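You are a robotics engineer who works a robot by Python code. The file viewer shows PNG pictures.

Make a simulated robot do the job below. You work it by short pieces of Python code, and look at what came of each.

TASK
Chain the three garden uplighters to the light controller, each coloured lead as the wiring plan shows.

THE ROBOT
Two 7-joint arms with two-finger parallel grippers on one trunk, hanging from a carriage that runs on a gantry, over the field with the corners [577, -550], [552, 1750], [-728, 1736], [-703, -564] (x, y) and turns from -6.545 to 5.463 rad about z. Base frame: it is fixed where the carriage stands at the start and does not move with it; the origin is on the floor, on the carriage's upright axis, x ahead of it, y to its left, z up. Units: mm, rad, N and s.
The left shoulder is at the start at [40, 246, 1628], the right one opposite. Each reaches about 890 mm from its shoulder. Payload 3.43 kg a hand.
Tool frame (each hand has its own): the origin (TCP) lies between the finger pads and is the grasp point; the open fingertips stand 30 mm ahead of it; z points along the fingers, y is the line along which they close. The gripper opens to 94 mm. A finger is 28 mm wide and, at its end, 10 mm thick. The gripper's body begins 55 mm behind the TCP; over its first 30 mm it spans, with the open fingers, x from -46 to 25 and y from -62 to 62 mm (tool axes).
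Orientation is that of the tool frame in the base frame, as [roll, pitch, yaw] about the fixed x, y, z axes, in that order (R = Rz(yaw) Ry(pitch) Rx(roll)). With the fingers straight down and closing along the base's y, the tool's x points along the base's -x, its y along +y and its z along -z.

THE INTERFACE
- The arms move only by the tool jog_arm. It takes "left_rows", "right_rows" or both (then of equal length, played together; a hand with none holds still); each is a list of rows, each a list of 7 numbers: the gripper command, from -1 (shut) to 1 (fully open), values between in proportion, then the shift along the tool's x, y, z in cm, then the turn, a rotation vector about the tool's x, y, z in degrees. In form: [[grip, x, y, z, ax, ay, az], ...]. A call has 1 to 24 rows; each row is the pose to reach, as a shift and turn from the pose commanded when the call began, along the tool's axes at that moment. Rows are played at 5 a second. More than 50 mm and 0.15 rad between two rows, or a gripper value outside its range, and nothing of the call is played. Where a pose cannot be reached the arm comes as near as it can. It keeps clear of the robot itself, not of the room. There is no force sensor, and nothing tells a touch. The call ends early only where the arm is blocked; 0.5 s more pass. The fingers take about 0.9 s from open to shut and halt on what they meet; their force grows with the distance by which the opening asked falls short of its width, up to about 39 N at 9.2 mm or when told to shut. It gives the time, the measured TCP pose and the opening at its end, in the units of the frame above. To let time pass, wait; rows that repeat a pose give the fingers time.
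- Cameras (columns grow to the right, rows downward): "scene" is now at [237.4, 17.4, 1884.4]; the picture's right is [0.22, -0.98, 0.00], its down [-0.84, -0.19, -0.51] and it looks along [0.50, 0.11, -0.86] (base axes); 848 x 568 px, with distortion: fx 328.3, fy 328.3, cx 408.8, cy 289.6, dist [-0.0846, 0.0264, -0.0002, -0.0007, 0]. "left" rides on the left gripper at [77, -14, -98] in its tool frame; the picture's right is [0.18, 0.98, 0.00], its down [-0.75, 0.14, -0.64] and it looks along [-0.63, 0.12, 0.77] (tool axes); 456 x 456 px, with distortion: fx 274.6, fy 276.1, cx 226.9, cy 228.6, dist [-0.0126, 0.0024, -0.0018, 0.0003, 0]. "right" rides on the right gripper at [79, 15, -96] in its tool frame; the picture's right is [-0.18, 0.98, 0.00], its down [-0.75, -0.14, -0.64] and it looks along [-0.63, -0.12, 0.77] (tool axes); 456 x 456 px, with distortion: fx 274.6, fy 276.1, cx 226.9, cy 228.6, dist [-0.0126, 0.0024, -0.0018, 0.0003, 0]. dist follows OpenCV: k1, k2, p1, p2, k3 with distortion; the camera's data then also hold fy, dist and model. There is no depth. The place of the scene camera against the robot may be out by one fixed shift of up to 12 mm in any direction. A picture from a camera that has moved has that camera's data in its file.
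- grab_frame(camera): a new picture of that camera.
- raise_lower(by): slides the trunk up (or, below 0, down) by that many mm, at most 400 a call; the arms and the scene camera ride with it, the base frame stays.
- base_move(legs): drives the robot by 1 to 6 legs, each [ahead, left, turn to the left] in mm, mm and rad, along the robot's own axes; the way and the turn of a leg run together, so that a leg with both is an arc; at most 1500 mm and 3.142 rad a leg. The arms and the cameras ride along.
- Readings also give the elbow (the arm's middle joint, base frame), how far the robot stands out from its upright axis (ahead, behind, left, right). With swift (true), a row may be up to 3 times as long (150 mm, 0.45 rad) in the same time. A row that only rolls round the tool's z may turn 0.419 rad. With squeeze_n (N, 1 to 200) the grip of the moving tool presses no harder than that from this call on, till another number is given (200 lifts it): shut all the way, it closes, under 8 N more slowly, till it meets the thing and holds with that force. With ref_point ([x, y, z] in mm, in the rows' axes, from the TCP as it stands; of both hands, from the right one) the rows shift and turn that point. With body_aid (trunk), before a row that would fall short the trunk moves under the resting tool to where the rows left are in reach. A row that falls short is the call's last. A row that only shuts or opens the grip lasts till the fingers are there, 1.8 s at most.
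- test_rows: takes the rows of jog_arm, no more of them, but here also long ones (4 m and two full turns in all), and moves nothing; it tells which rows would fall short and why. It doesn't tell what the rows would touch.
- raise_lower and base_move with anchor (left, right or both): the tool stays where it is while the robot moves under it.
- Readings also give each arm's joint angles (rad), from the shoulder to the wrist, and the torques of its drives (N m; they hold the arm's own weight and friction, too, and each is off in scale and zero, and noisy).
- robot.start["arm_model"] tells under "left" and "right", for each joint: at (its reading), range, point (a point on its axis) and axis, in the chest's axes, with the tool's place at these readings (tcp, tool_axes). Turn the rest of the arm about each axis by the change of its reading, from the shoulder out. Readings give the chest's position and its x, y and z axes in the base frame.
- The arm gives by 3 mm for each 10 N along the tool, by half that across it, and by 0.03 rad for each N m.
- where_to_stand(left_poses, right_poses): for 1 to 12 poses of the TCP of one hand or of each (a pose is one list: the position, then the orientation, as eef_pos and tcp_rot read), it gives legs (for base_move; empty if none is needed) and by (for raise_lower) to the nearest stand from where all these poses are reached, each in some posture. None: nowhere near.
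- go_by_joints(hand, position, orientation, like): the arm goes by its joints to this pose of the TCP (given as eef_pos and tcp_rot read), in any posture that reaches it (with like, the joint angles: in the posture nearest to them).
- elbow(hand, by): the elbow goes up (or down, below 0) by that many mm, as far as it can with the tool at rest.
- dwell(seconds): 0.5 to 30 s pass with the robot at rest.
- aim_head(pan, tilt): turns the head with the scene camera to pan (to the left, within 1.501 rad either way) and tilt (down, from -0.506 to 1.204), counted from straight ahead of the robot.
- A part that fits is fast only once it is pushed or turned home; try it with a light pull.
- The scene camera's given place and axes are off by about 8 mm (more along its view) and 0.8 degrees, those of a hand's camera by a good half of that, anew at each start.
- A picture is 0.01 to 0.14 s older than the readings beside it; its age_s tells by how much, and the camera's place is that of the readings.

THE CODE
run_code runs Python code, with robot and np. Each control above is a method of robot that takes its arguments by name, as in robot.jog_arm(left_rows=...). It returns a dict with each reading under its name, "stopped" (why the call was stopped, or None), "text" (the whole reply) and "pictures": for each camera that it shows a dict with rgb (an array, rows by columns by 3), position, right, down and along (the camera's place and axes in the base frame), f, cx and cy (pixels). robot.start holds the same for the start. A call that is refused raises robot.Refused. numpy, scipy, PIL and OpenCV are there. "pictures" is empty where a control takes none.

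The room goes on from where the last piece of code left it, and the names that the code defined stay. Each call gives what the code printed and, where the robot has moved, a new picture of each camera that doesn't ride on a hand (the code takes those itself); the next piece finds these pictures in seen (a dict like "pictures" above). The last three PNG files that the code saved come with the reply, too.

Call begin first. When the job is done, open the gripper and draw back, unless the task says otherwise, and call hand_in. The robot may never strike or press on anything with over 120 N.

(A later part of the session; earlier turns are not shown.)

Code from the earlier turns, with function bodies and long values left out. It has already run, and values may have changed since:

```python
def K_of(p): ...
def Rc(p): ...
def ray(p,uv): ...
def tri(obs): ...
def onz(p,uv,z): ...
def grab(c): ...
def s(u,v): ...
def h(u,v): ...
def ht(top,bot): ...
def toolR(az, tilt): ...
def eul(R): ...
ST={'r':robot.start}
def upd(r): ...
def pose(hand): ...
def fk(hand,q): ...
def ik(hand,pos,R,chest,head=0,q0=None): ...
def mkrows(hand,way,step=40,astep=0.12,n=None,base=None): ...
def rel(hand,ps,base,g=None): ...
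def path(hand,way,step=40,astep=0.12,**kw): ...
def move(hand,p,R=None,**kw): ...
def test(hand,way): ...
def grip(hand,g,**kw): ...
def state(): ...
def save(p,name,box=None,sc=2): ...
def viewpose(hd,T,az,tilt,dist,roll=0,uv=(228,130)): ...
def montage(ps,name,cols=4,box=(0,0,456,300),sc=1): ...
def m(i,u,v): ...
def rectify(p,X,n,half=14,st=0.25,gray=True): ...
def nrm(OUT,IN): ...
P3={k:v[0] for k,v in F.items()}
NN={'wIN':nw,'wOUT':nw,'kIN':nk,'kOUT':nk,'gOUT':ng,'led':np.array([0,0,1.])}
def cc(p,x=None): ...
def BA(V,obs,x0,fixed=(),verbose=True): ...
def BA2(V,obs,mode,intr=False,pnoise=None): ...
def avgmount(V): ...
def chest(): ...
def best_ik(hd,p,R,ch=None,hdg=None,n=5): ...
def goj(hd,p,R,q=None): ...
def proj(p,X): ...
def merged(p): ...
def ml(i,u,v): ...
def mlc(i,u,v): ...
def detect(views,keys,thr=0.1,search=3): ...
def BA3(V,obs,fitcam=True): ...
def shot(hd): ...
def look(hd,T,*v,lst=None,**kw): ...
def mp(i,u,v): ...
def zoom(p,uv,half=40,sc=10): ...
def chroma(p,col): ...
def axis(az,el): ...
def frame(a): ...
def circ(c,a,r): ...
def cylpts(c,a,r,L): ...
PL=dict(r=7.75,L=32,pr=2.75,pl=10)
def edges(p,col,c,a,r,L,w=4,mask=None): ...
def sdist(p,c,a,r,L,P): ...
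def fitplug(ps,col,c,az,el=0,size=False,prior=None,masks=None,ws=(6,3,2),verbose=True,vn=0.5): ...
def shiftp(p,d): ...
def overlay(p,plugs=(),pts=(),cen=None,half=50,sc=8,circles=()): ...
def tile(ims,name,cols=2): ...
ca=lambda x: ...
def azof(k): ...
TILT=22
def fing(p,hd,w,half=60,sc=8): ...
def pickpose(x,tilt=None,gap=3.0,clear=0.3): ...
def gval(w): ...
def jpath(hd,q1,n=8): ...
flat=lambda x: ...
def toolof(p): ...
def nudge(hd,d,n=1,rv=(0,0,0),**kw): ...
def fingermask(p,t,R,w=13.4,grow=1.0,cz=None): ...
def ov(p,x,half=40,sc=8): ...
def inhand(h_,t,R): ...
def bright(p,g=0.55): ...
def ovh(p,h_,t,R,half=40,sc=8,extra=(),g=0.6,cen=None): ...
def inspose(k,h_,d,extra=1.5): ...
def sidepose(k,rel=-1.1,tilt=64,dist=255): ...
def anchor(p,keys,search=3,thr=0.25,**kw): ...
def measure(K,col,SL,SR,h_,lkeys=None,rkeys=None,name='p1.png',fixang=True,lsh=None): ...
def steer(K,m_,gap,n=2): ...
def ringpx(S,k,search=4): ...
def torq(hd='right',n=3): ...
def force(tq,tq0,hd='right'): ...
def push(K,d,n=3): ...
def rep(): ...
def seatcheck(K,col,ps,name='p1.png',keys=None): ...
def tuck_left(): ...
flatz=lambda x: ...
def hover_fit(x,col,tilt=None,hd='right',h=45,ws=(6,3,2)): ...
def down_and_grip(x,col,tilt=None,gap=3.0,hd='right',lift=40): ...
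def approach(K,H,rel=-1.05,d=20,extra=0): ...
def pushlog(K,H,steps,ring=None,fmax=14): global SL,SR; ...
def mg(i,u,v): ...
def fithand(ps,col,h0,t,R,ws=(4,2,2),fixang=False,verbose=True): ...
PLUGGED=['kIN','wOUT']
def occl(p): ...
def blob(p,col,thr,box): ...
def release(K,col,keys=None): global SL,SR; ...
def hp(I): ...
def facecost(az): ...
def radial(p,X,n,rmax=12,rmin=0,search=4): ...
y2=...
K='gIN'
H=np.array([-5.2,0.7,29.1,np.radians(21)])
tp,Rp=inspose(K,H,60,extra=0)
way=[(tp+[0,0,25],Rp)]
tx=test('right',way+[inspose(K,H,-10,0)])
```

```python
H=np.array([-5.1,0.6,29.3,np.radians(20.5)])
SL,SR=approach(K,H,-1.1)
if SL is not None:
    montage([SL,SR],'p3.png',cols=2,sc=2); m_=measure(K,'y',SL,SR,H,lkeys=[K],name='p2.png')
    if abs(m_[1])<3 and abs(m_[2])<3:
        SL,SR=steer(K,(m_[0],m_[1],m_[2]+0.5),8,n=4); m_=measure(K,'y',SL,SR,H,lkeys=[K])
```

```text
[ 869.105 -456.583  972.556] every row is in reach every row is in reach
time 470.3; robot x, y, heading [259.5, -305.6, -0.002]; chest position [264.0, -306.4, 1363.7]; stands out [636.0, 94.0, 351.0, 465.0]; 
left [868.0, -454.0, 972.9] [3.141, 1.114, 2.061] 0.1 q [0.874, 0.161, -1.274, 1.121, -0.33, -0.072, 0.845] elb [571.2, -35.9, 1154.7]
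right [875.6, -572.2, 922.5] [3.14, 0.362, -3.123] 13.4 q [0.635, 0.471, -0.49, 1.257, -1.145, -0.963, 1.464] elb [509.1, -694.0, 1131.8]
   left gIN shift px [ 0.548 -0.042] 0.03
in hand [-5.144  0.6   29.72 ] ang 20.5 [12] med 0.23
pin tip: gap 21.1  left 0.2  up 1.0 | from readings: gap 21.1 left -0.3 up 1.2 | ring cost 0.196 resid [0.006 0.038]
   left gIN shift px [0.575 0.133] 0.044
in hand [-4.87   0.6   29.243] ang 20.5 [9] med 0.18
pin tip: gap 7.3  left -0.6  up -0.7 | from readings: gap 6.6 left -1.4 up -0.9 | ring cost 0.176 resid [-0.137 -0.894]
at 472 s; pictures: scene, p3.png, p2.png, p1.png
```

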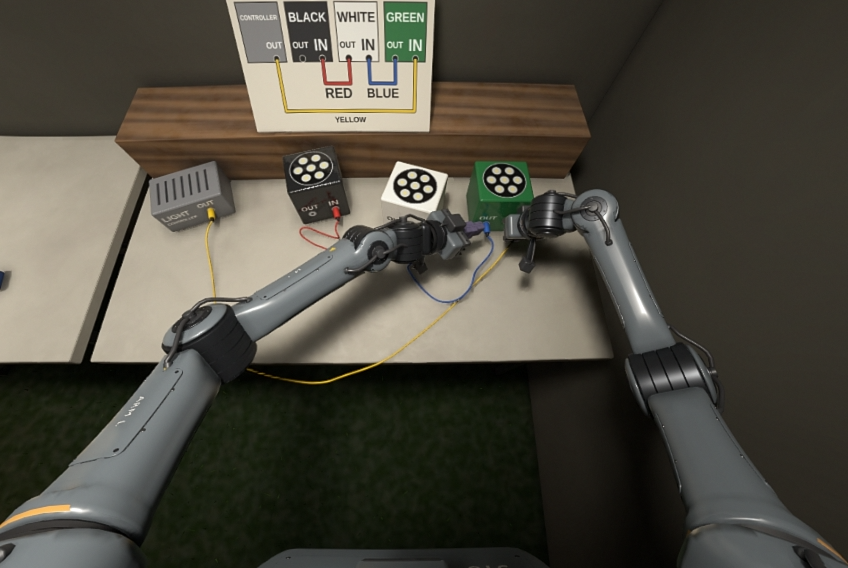

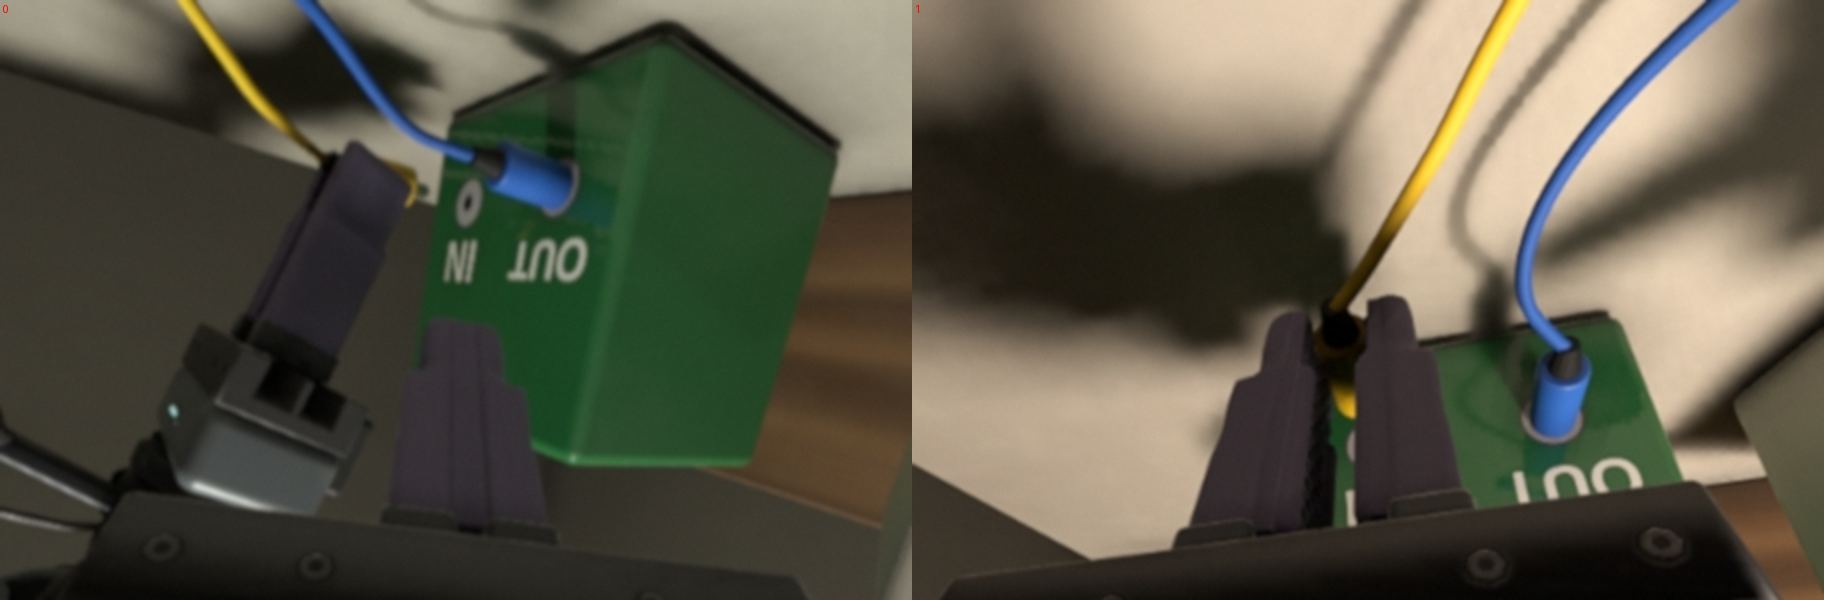

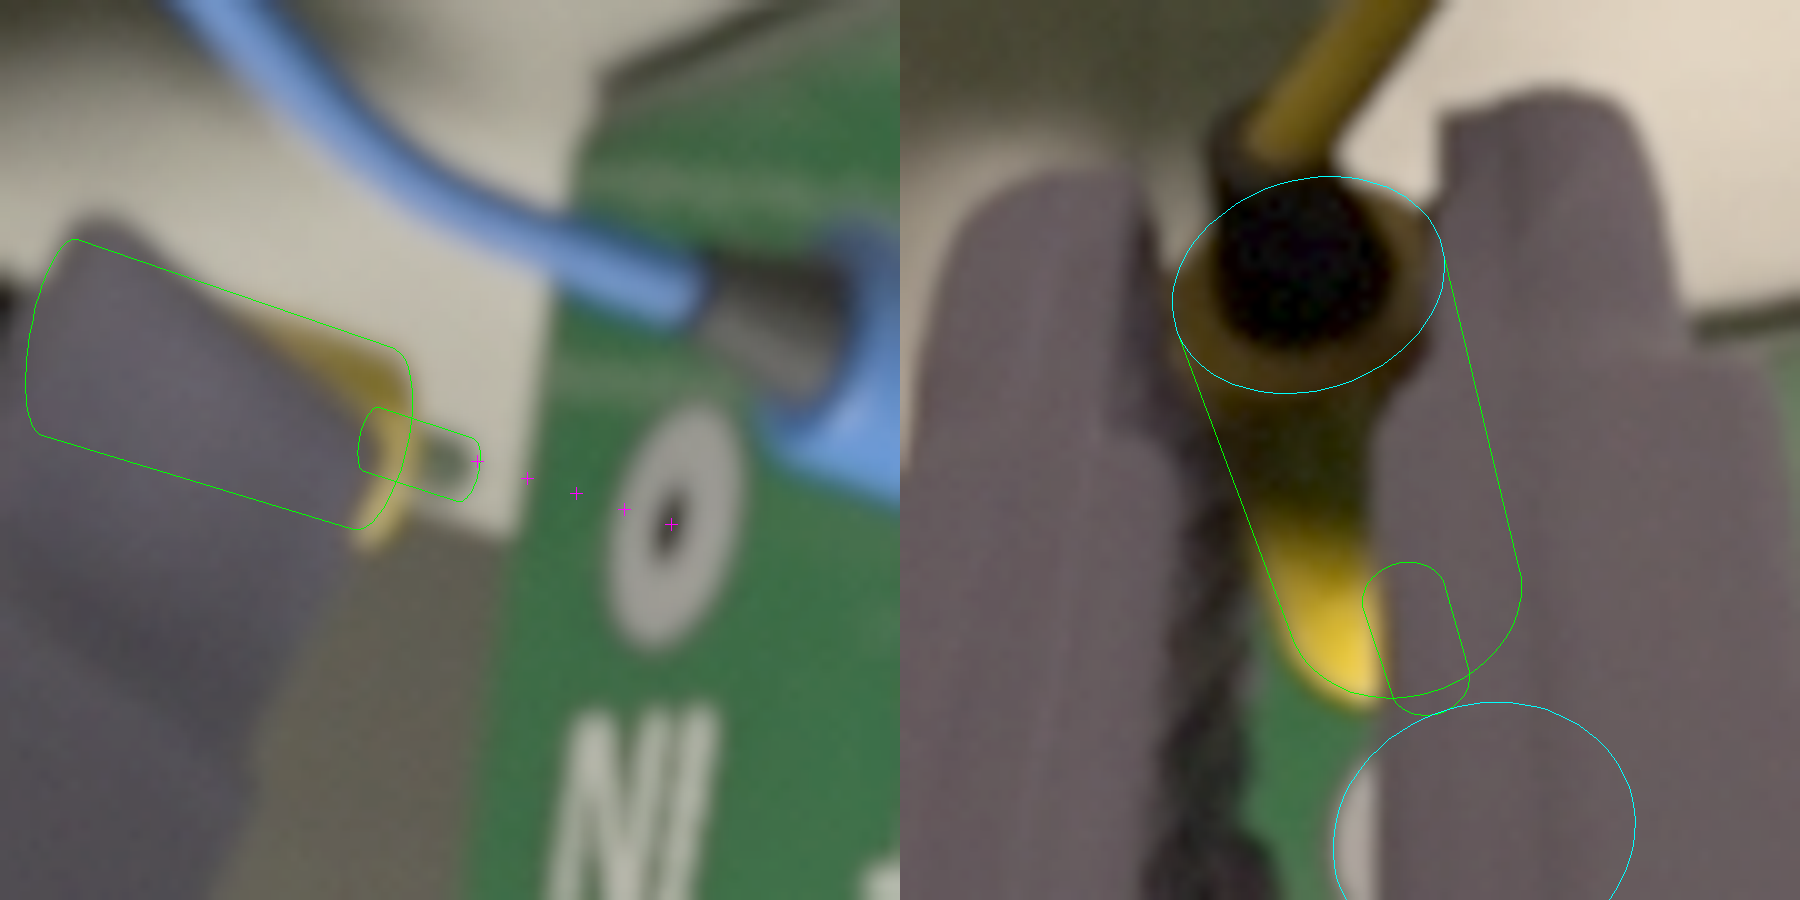

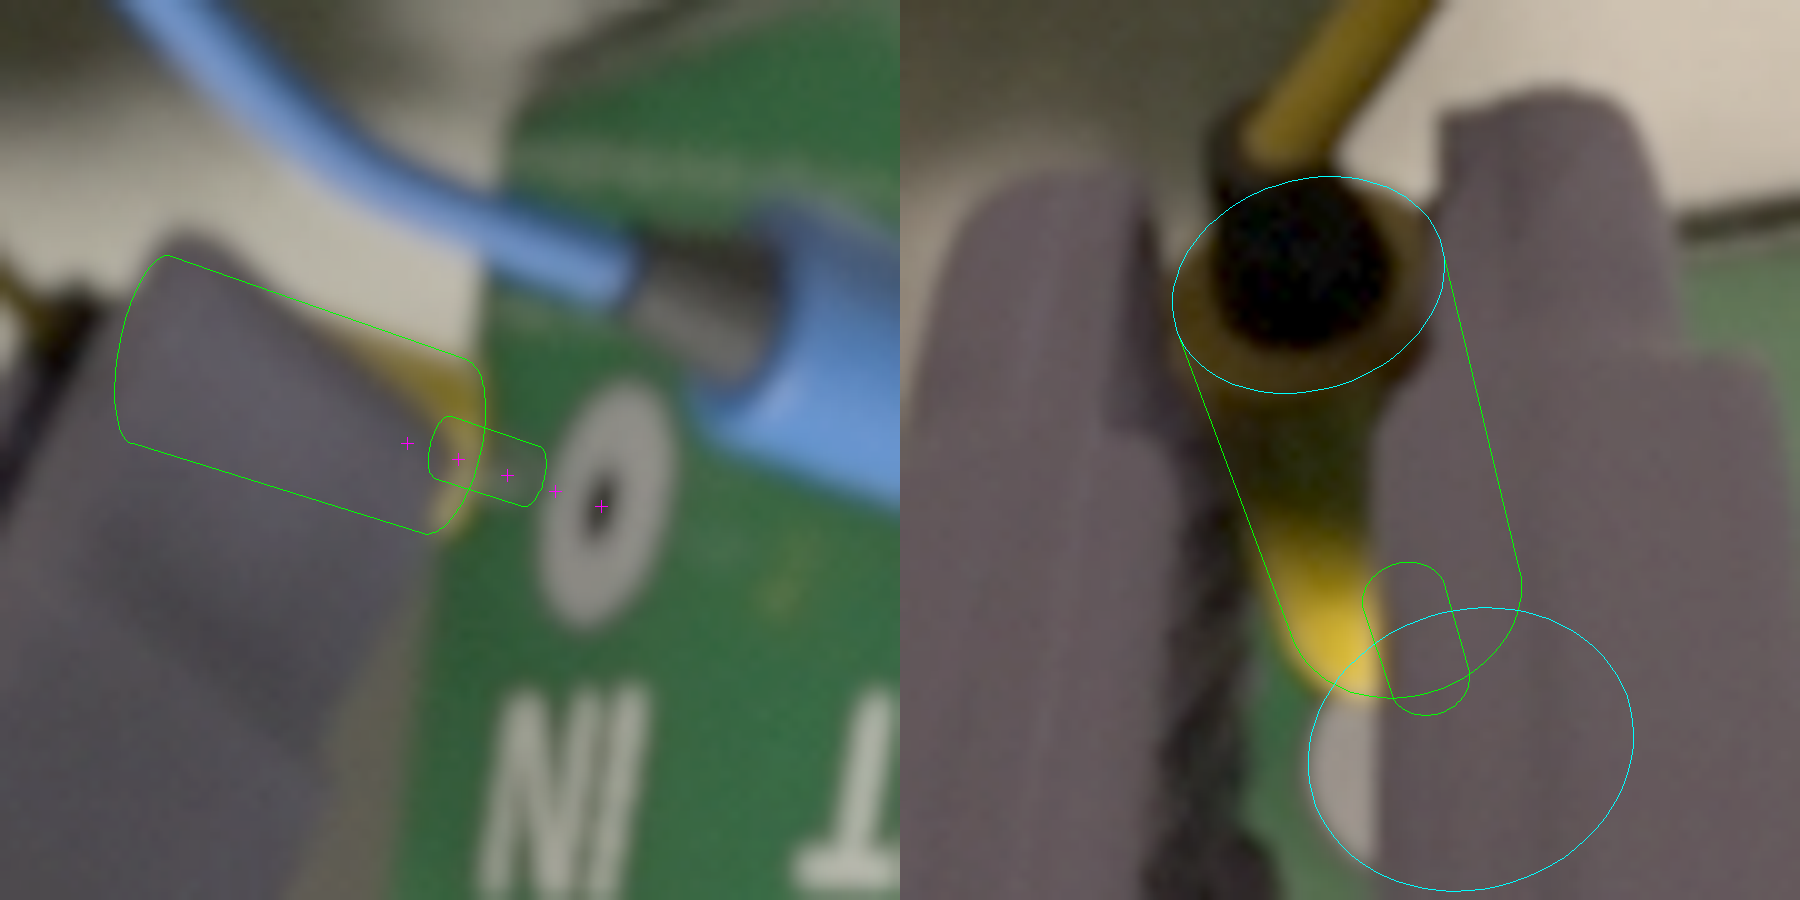

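```python
SL,SR=steer(K,(7.2,-0.7,-0.7),2,n=2); m_=measure(K,'y',SL,SR,H,lsh=ST['lsh'],name='p2.png'); tq0=torq()
if abs(m_[1])<0.9 and -1.0<m_[2]<0.8: pushlog(K,H,[5,4,3,3])
```

```text
in hand [-4.81   0.6   30.076] ang 20.5 [11] med 0.13
pin tip: gap 2.7  left 0.6  up -0.7 | from readings: gap 2.0 left -0.6 up -0.1 | ring cost 0.222 resid [-0.014 -0.091]
step  5.0  F along   1.4 left  0.1 up  0.3 | gap  -2.2 left -0.9 up -0.6 | w 13.4 [325.146 190.055]
step  4.0  F along   4.9 left  1.8 up -1.7 | gap  -4.7 left -0.6 up  0.6 | w 13.4 [326.059 187.521]
step  3.0  F along   6.9 left  1.6 up -4.1 | gap  -6.4 left -0.4 up -0.3 | w 13.4 [326.277 186.753]
step  3.0  F along   6.3 left  2.0 up -3.7 | gap -10.4 left -0.1 up -0.9 | w 13.4 [327.229 182.694]
at 482 s; pictures: scene, p2.png, p1.png
```

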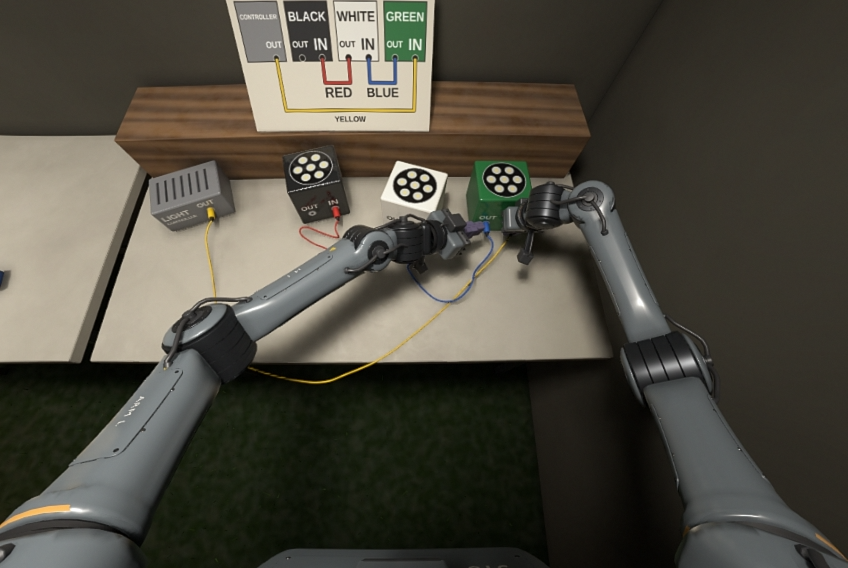

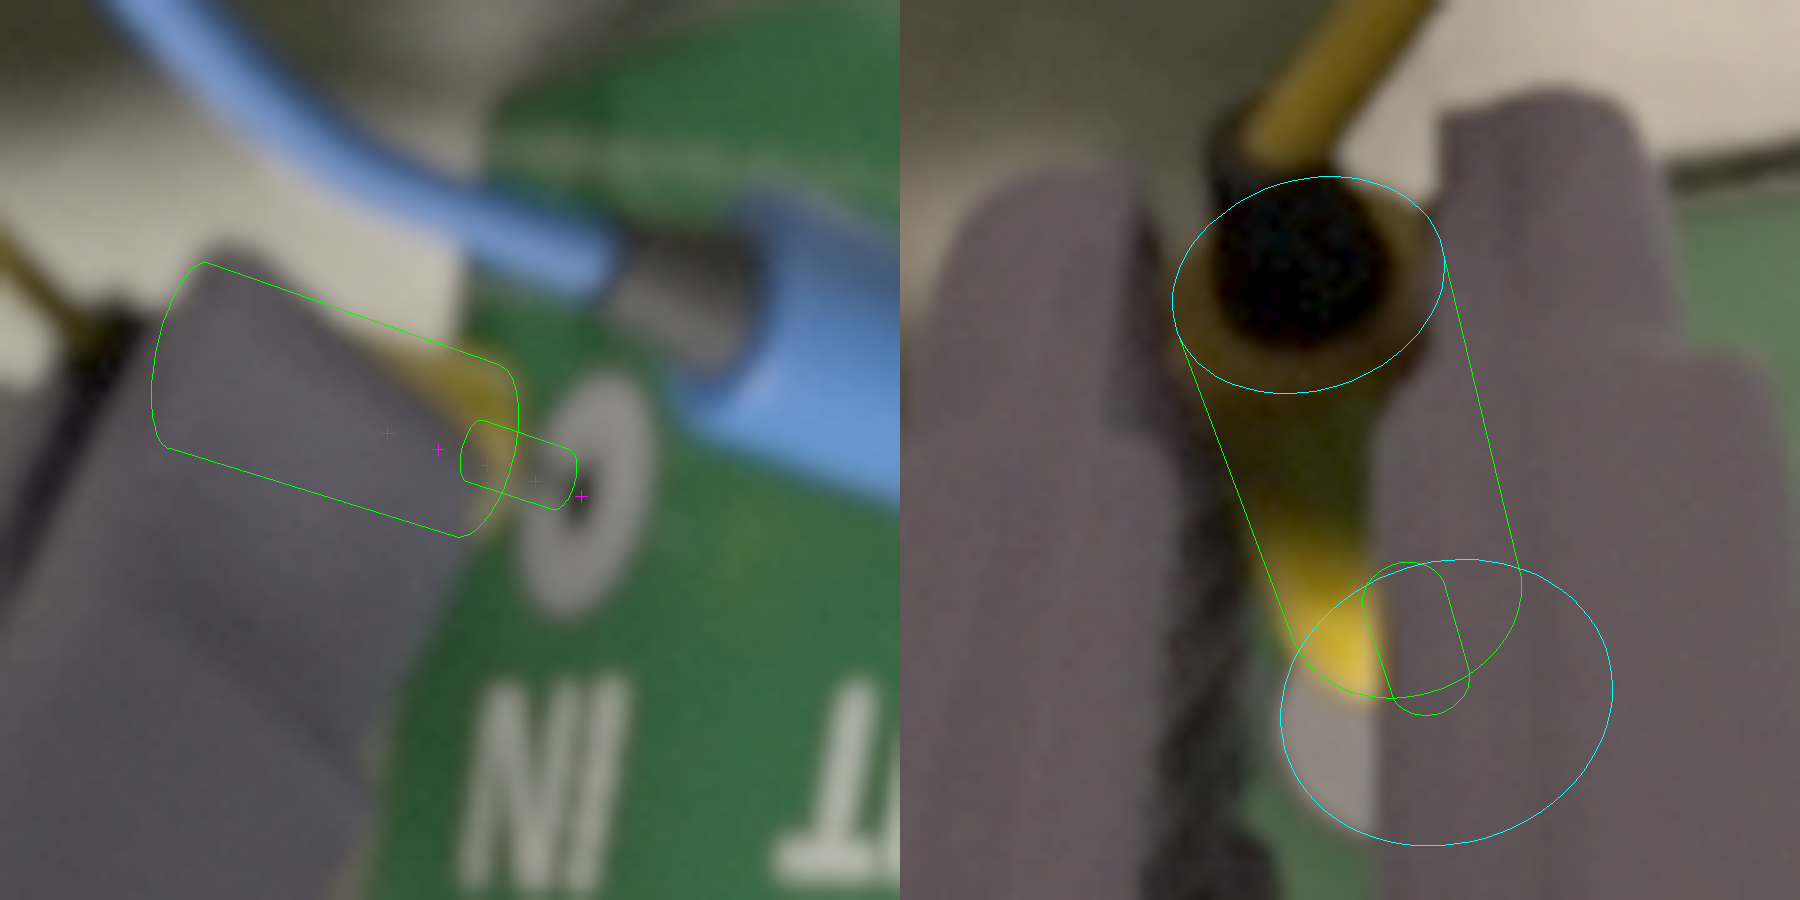

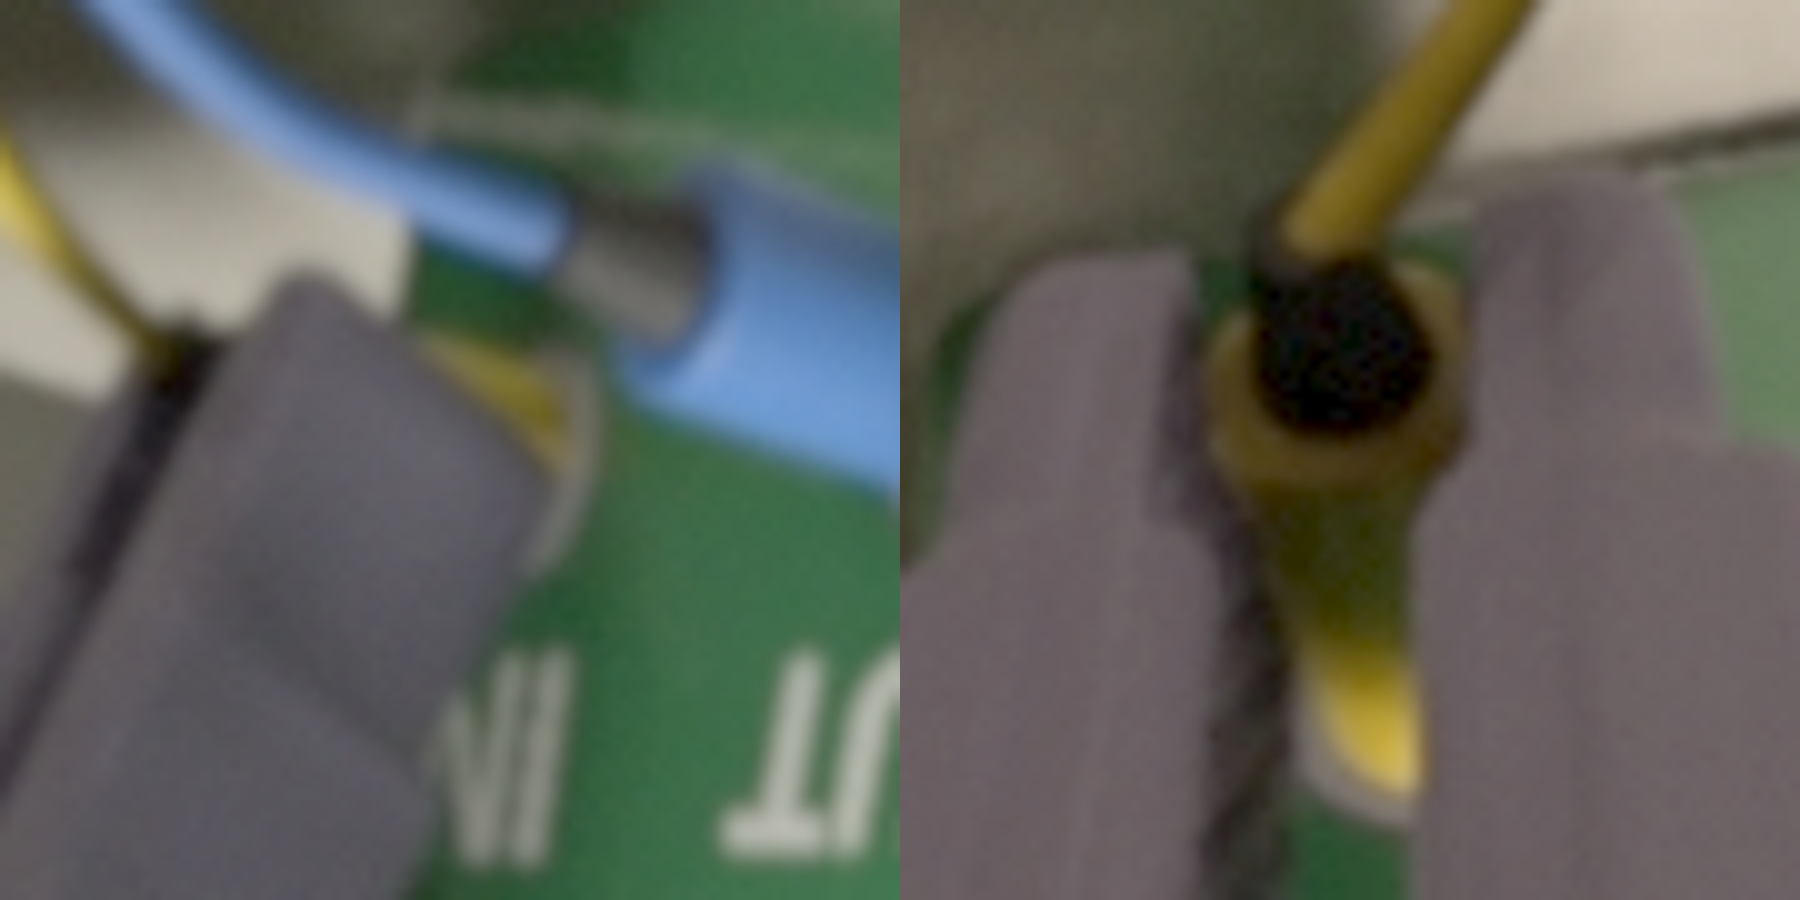

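```python
pushlog(K,H,[2,-5,-4,2.5])
PLUGGED.append(K); release(K,'y')
```

```text
step  2.0  F along   8.7 left  0.8 up -4.0 | gap -10.6 left -1.5 up  0.0 | w 13.4 [326.955 181.981]
step -5.0  F along  -0.4 left  2.1 up  0.6 | gap -10.2 left -1.7 up -0.1 | w 13.4 [327.153 181.219]
step -4.0  F along  -5.3 left  1.1 up  2.1 | gap  -9.6 left -0.5 up  0.4 | w 13.4 [327.098 182.466]
step  2.5  F along  -1.4 left  1.1 up -0.0 | gap  -9.4 left -0.0 up  0.0 | w 13.4 [327.138 182.539]
open 31.4
   right gIN shift px [-0.369  1.146] 0.046
plug c [ 920.188 -569.904  895.89 ] az 0.020 el -0.029 r 7.08 L 27.60 n [49, 47] med 0.33 shifts [ 0.012  0.002 -0.01   0.   ]
front face gap 0.81
at 491 s; pictures: scene, p1.png
```

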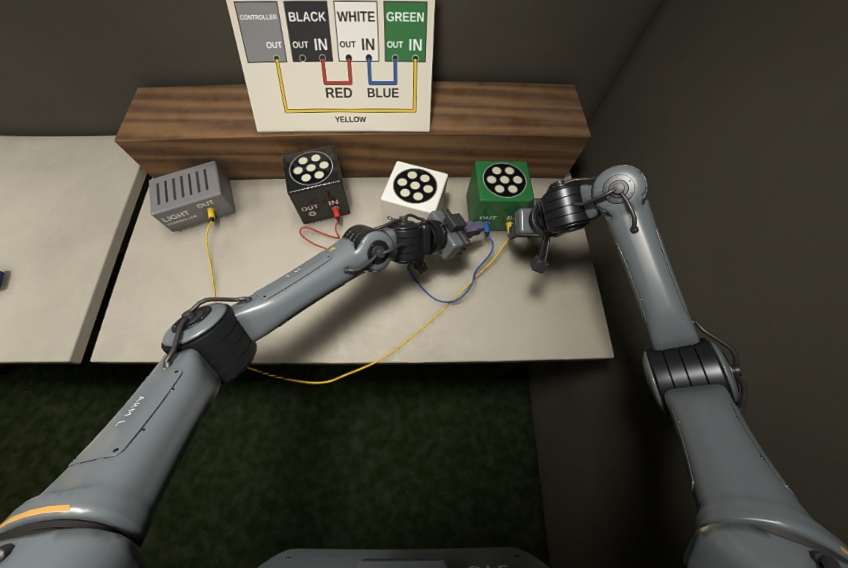

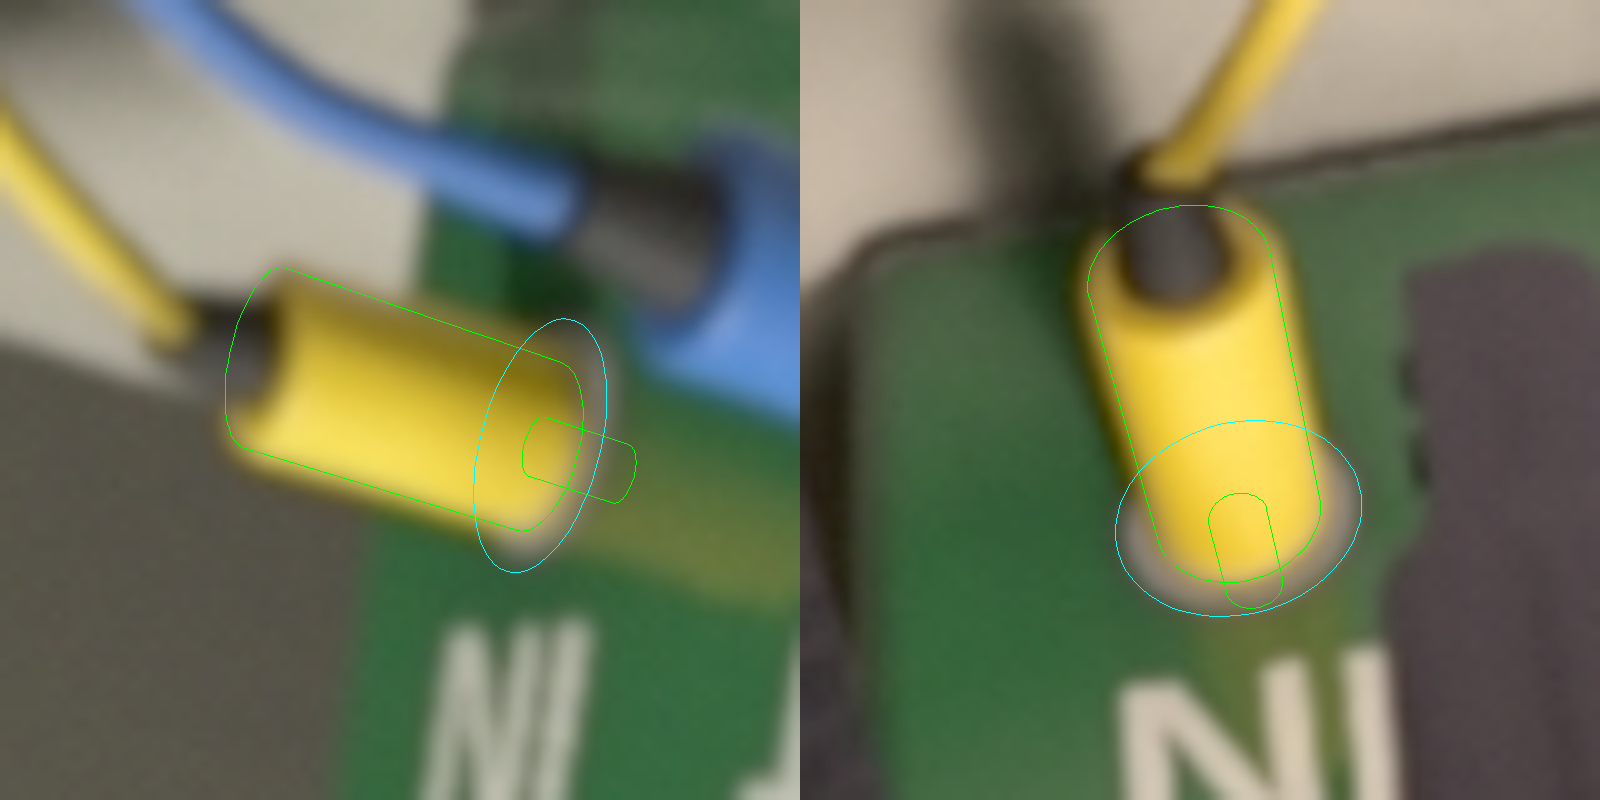

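```python
tuck_left()
move('right',[760,-540,1050],toolR(0.2,30))
r=upd(robot.base_move(legs=[[0,600,0]]))
K='cOUT'; VZ=[]
move('left',[800,480,1080],toolR(-1.1,50))
for rel_ in (-1.48,-1.36): look('left',P3[K]+NN[K]*8,azof(K)+rel_,48,265,0,lst=VZ,uv=(228,100))
tile([zoom(bright(p,.8),proj(cc(p),P3[K]+NN[K]*10),35,12) for p in VZ],'p1.png')
tuck_left(); state()
```

```text
(np.float64(-1.136), 48, 265, 0) [ 925.75   303.056 1008.707] [1.072, 0.354, -1.161, 1.063, -0.826, 0.005, 0.843] [594.5, 625.5, 1216.5]
(np.float64(-1.016), 48, 265, 0) [ 914.034  296.958 1008.707] [1.007, 0.393, -1.129, 1.208, -0.766, -0.148, 0.949] [582.4, 636.7, 1200.2]
time 508.5; robot x, y, heading [260.9, 287.5, 0.001]; chest position [263.4, 286.9, 1363.8]; stands out [527.0, 94.0, 647.0, 579.0]; 
left [661.5, 684.7, 1099.6] [-3.139, 0.839, 2.55] 0.1 q [0.546, 1.901, -1.124, 2.244, -0.147, 0.087, 1.36] elb [271.7, 865.4, 1440.4]
right [759.7, 55.7, 1048.9] [-3.14, 0.517, -2.942] 31.4 q [0.78, 0.897, -0.827, 2.046, -1.396, -0.716, 2.152] elb [481.1, -204.1, 1214.0]
at 509 s; pictures: scene, p1.png
```

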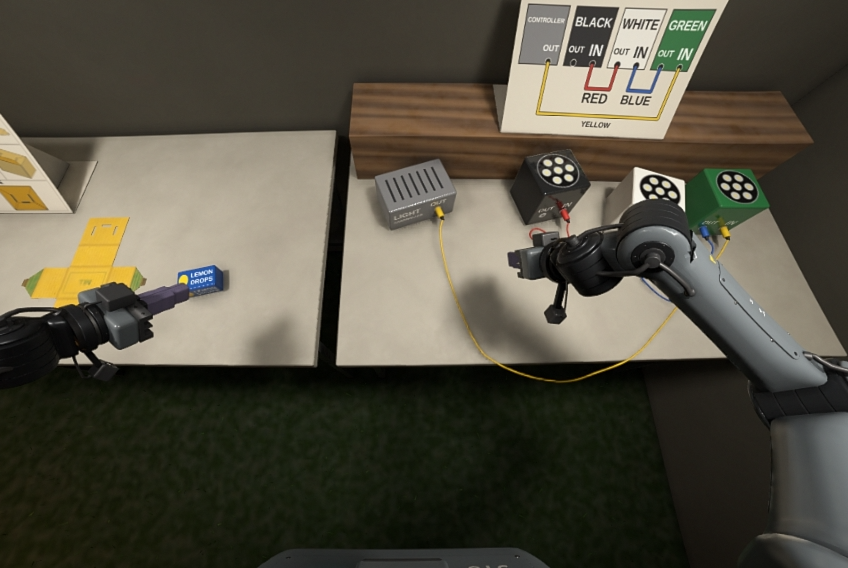

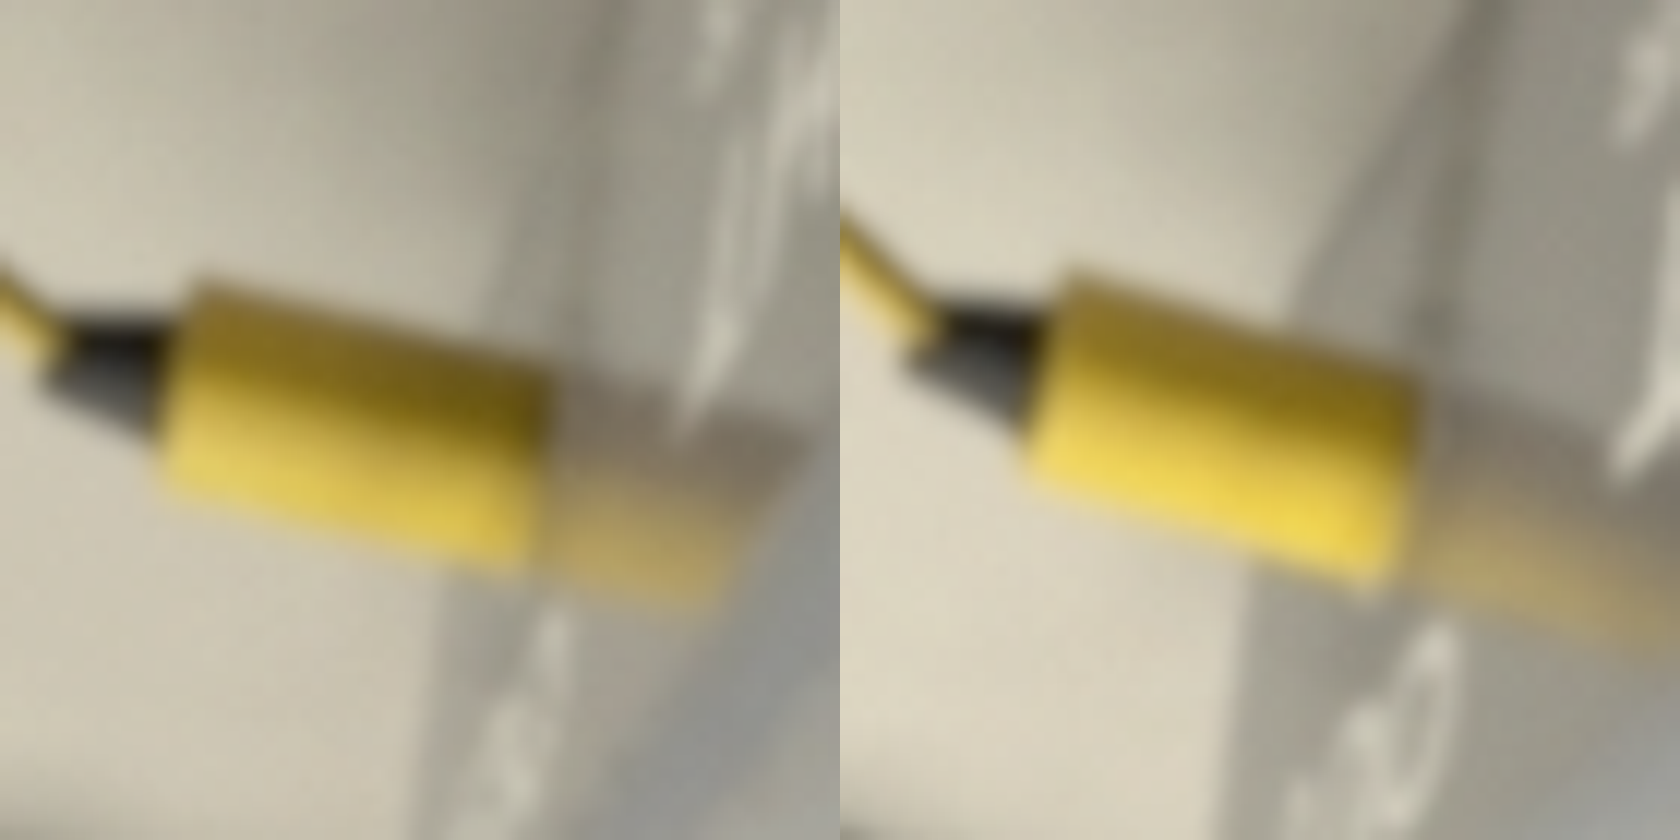

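```python
grip('right',1.0); grip('left',1.0)
r=upd(robot.base_move(legs=[[0,-300,0]]))
ims=[]
for ks,T_,az in [(['kIN'],P3['kIN'],0.5),(['wOUT','wIN'],(P3['wOUT']+P3['wIN'])/2,0.1),(['gOUT','gIN'],(P3['gOUT']+P3['gIN'])/2,0.1)]:
    if ks[0]=='gOUT': upd(robot.base_move(legs=[[0,-120,0]]))
    S=look('right',T_,az,26,280,0,uv=(228,95))
    if S is None: continue
    for k in ks:
        q=anchor(S,[k],search=2,thr=0.35); ims.append(overlay(bright(q,.8),[(P3[k]+NN[k]*(PL['L']/2+0.6),-NN[k])],half=30,sc=10,circles=[(P3[k],NN[k],10.5)]))
tile(ims,'p1.png',cols=3)
move('right',[700,-430,1090],toolR(0.2,35))
r=upd(robot.raise_lower(by=120)); r=upd(robot.base_move(legs=[[-200,0,0]])); upd(robot.aim_head(pan=0,tilt=0.95)); upd(robot.dwell(seconds=3)); state()
save(grab('scene'),'p2.png',box=(170,60,700,400),sc=3)
```

```text
(0.5, 26, 280, 0) [ 921.787 -161.495 1058.088] [1.183, 0.501, -1.091, 1.285, -1.248, -0.464, 1.597] [600.8, -393.9, 1258.9]
   right kIN shift px [0.483 1.123] 0.044
(0.1, 26, 280, 0) [ 852.702 -320.63  1058.098] [1.026, 0.911, -0.977, 1.653, -1.302, -0.529, 1.962] [510.0, -510.3, 1261.6]
   right wOUT shift px [-0.284 -0.275] 0.225
   right wIN shift px [-2.925 -0.888] 0.099
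(0.1, 26, 280, 0) [ 868.719 -550.66  1058.42 ] [1.004, 1.03, -0.932, 1.464, -1.203, -0.382, 1.674] [484.0, -655.6, 1273.8]
   right gOUT shift px [0.04 0.27] 0.177
   right gIN shift px [-0.132  0.093] 0.142
time 531.1; robot x, y, heading [70.2, -132.3, 0.005]; chest position [68.1, -133.7, 1483.7]; stands out [471.0, 94.0, 647.0, 647.0]; 
left [463.8, 266.3, 1218.9] [-3.141, 0.841, 2.556] 93.9 q [0.536, 1.902, -1.114, 2.244, -0.143, 0.089, 1.361] elb [69.1, 443.9, 1561.7]
right [503.5, -429.0, 1213.1] [3.136, 0.611, -2.941] 93.9 q [0.815, 1.351, -0.92, 2.358, -1.1, -0.557, 2.147] elb [196.7, -703.4, 1427.0]
at 531 s; pictures: scene, p1.png, p2.png
```

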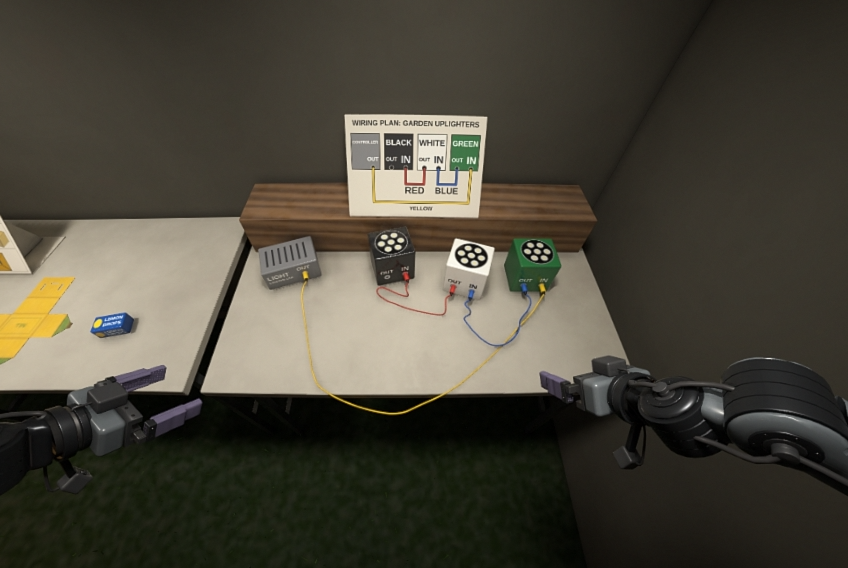

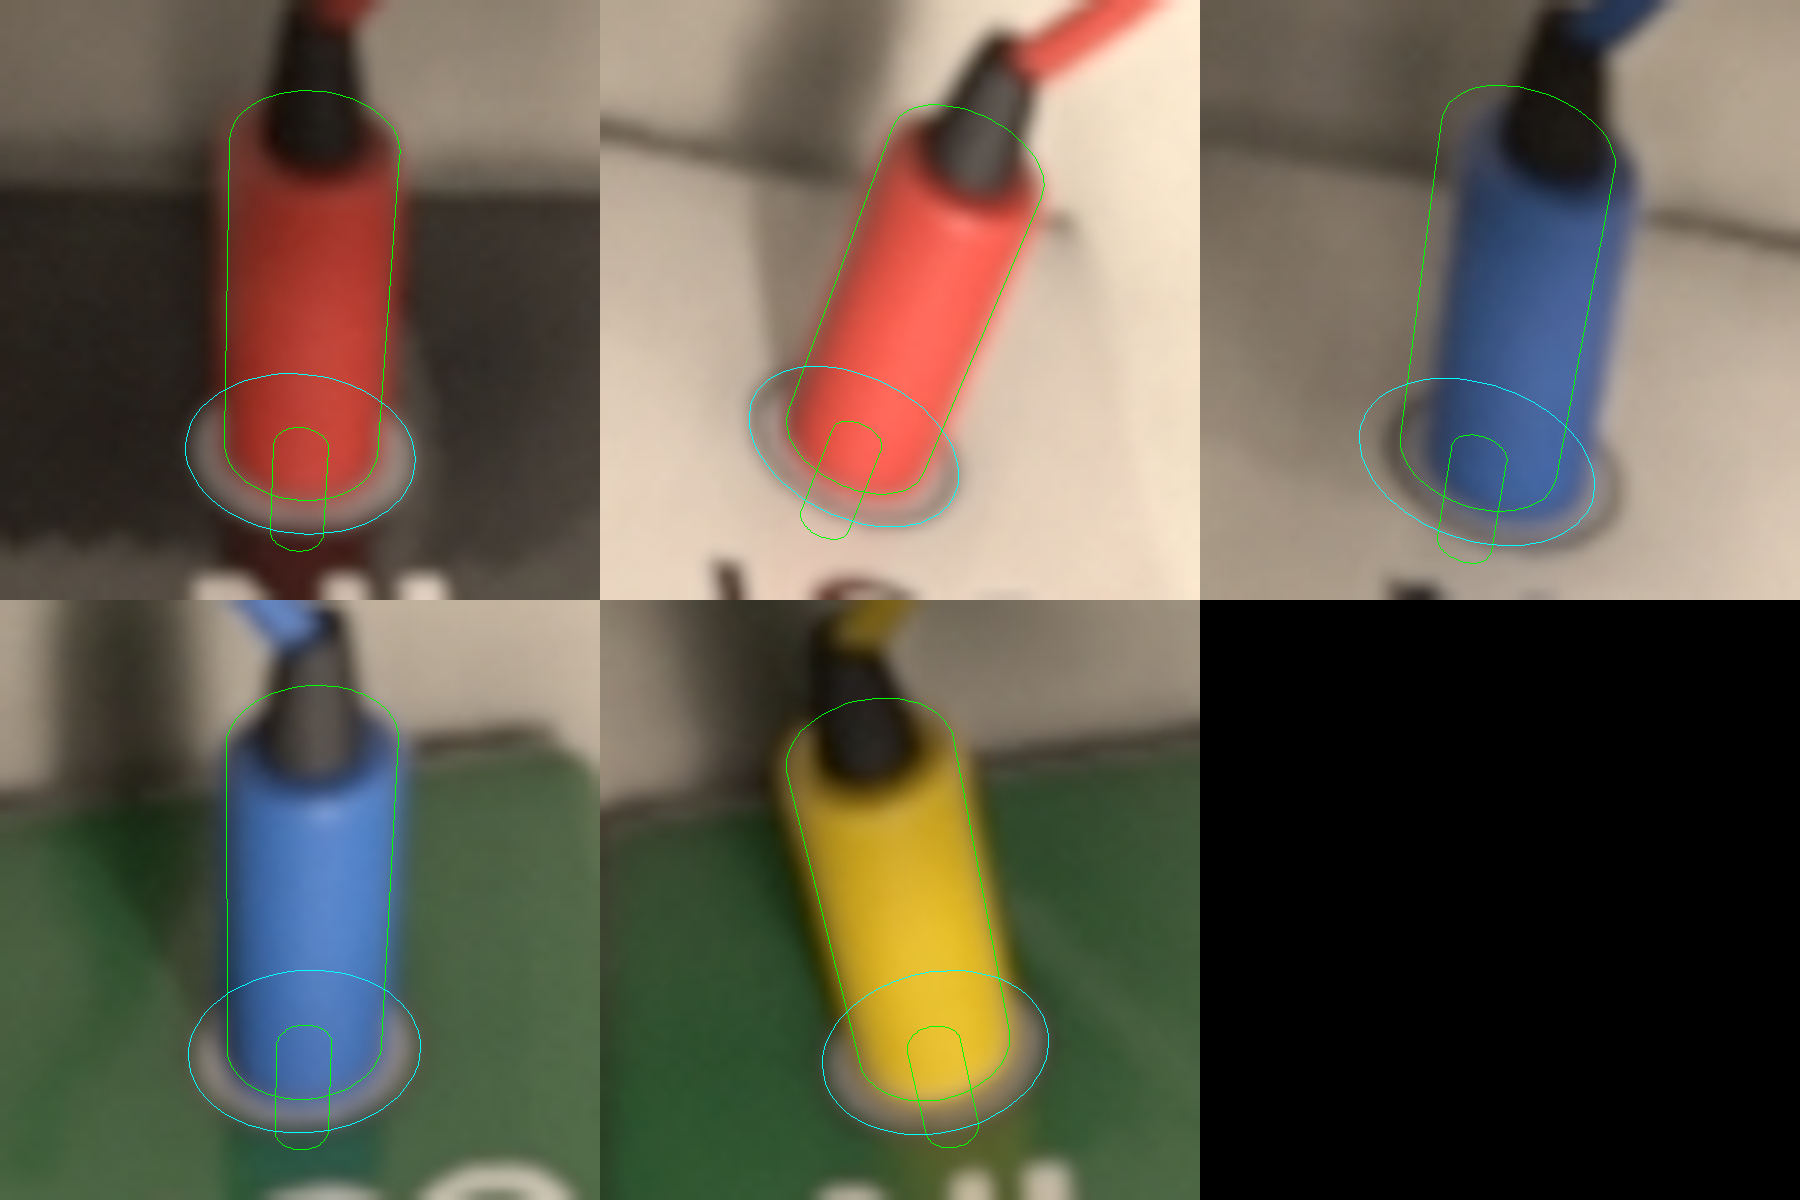

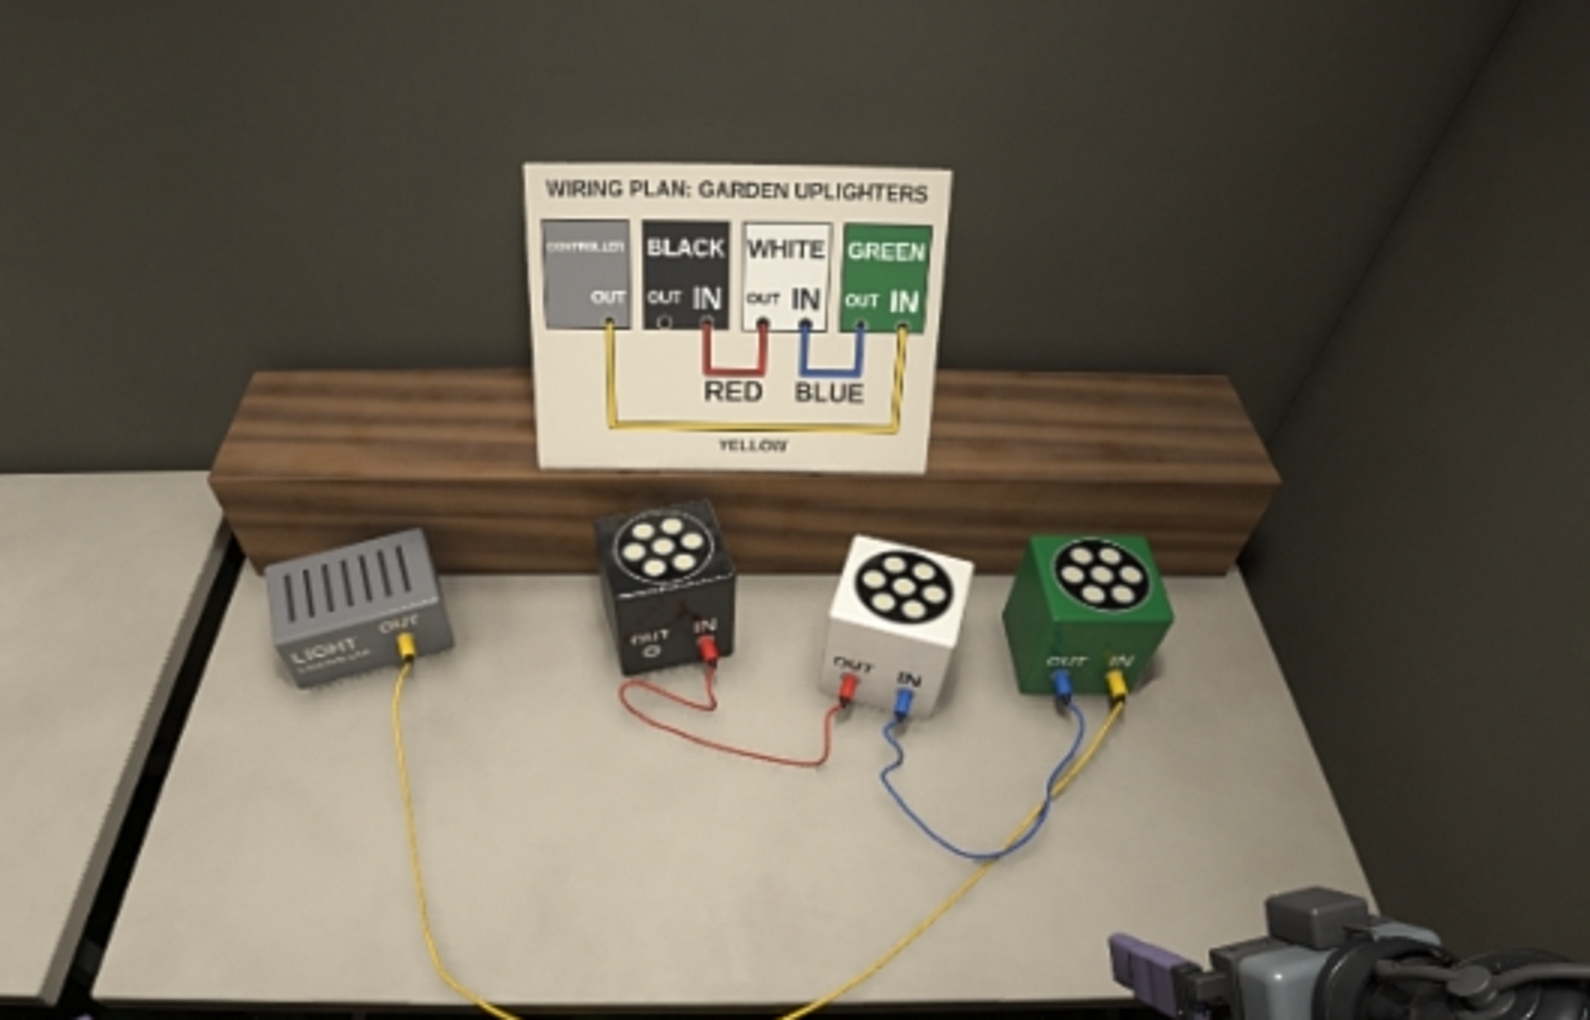

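Request:
hand_in()

```text
Handed in.
```

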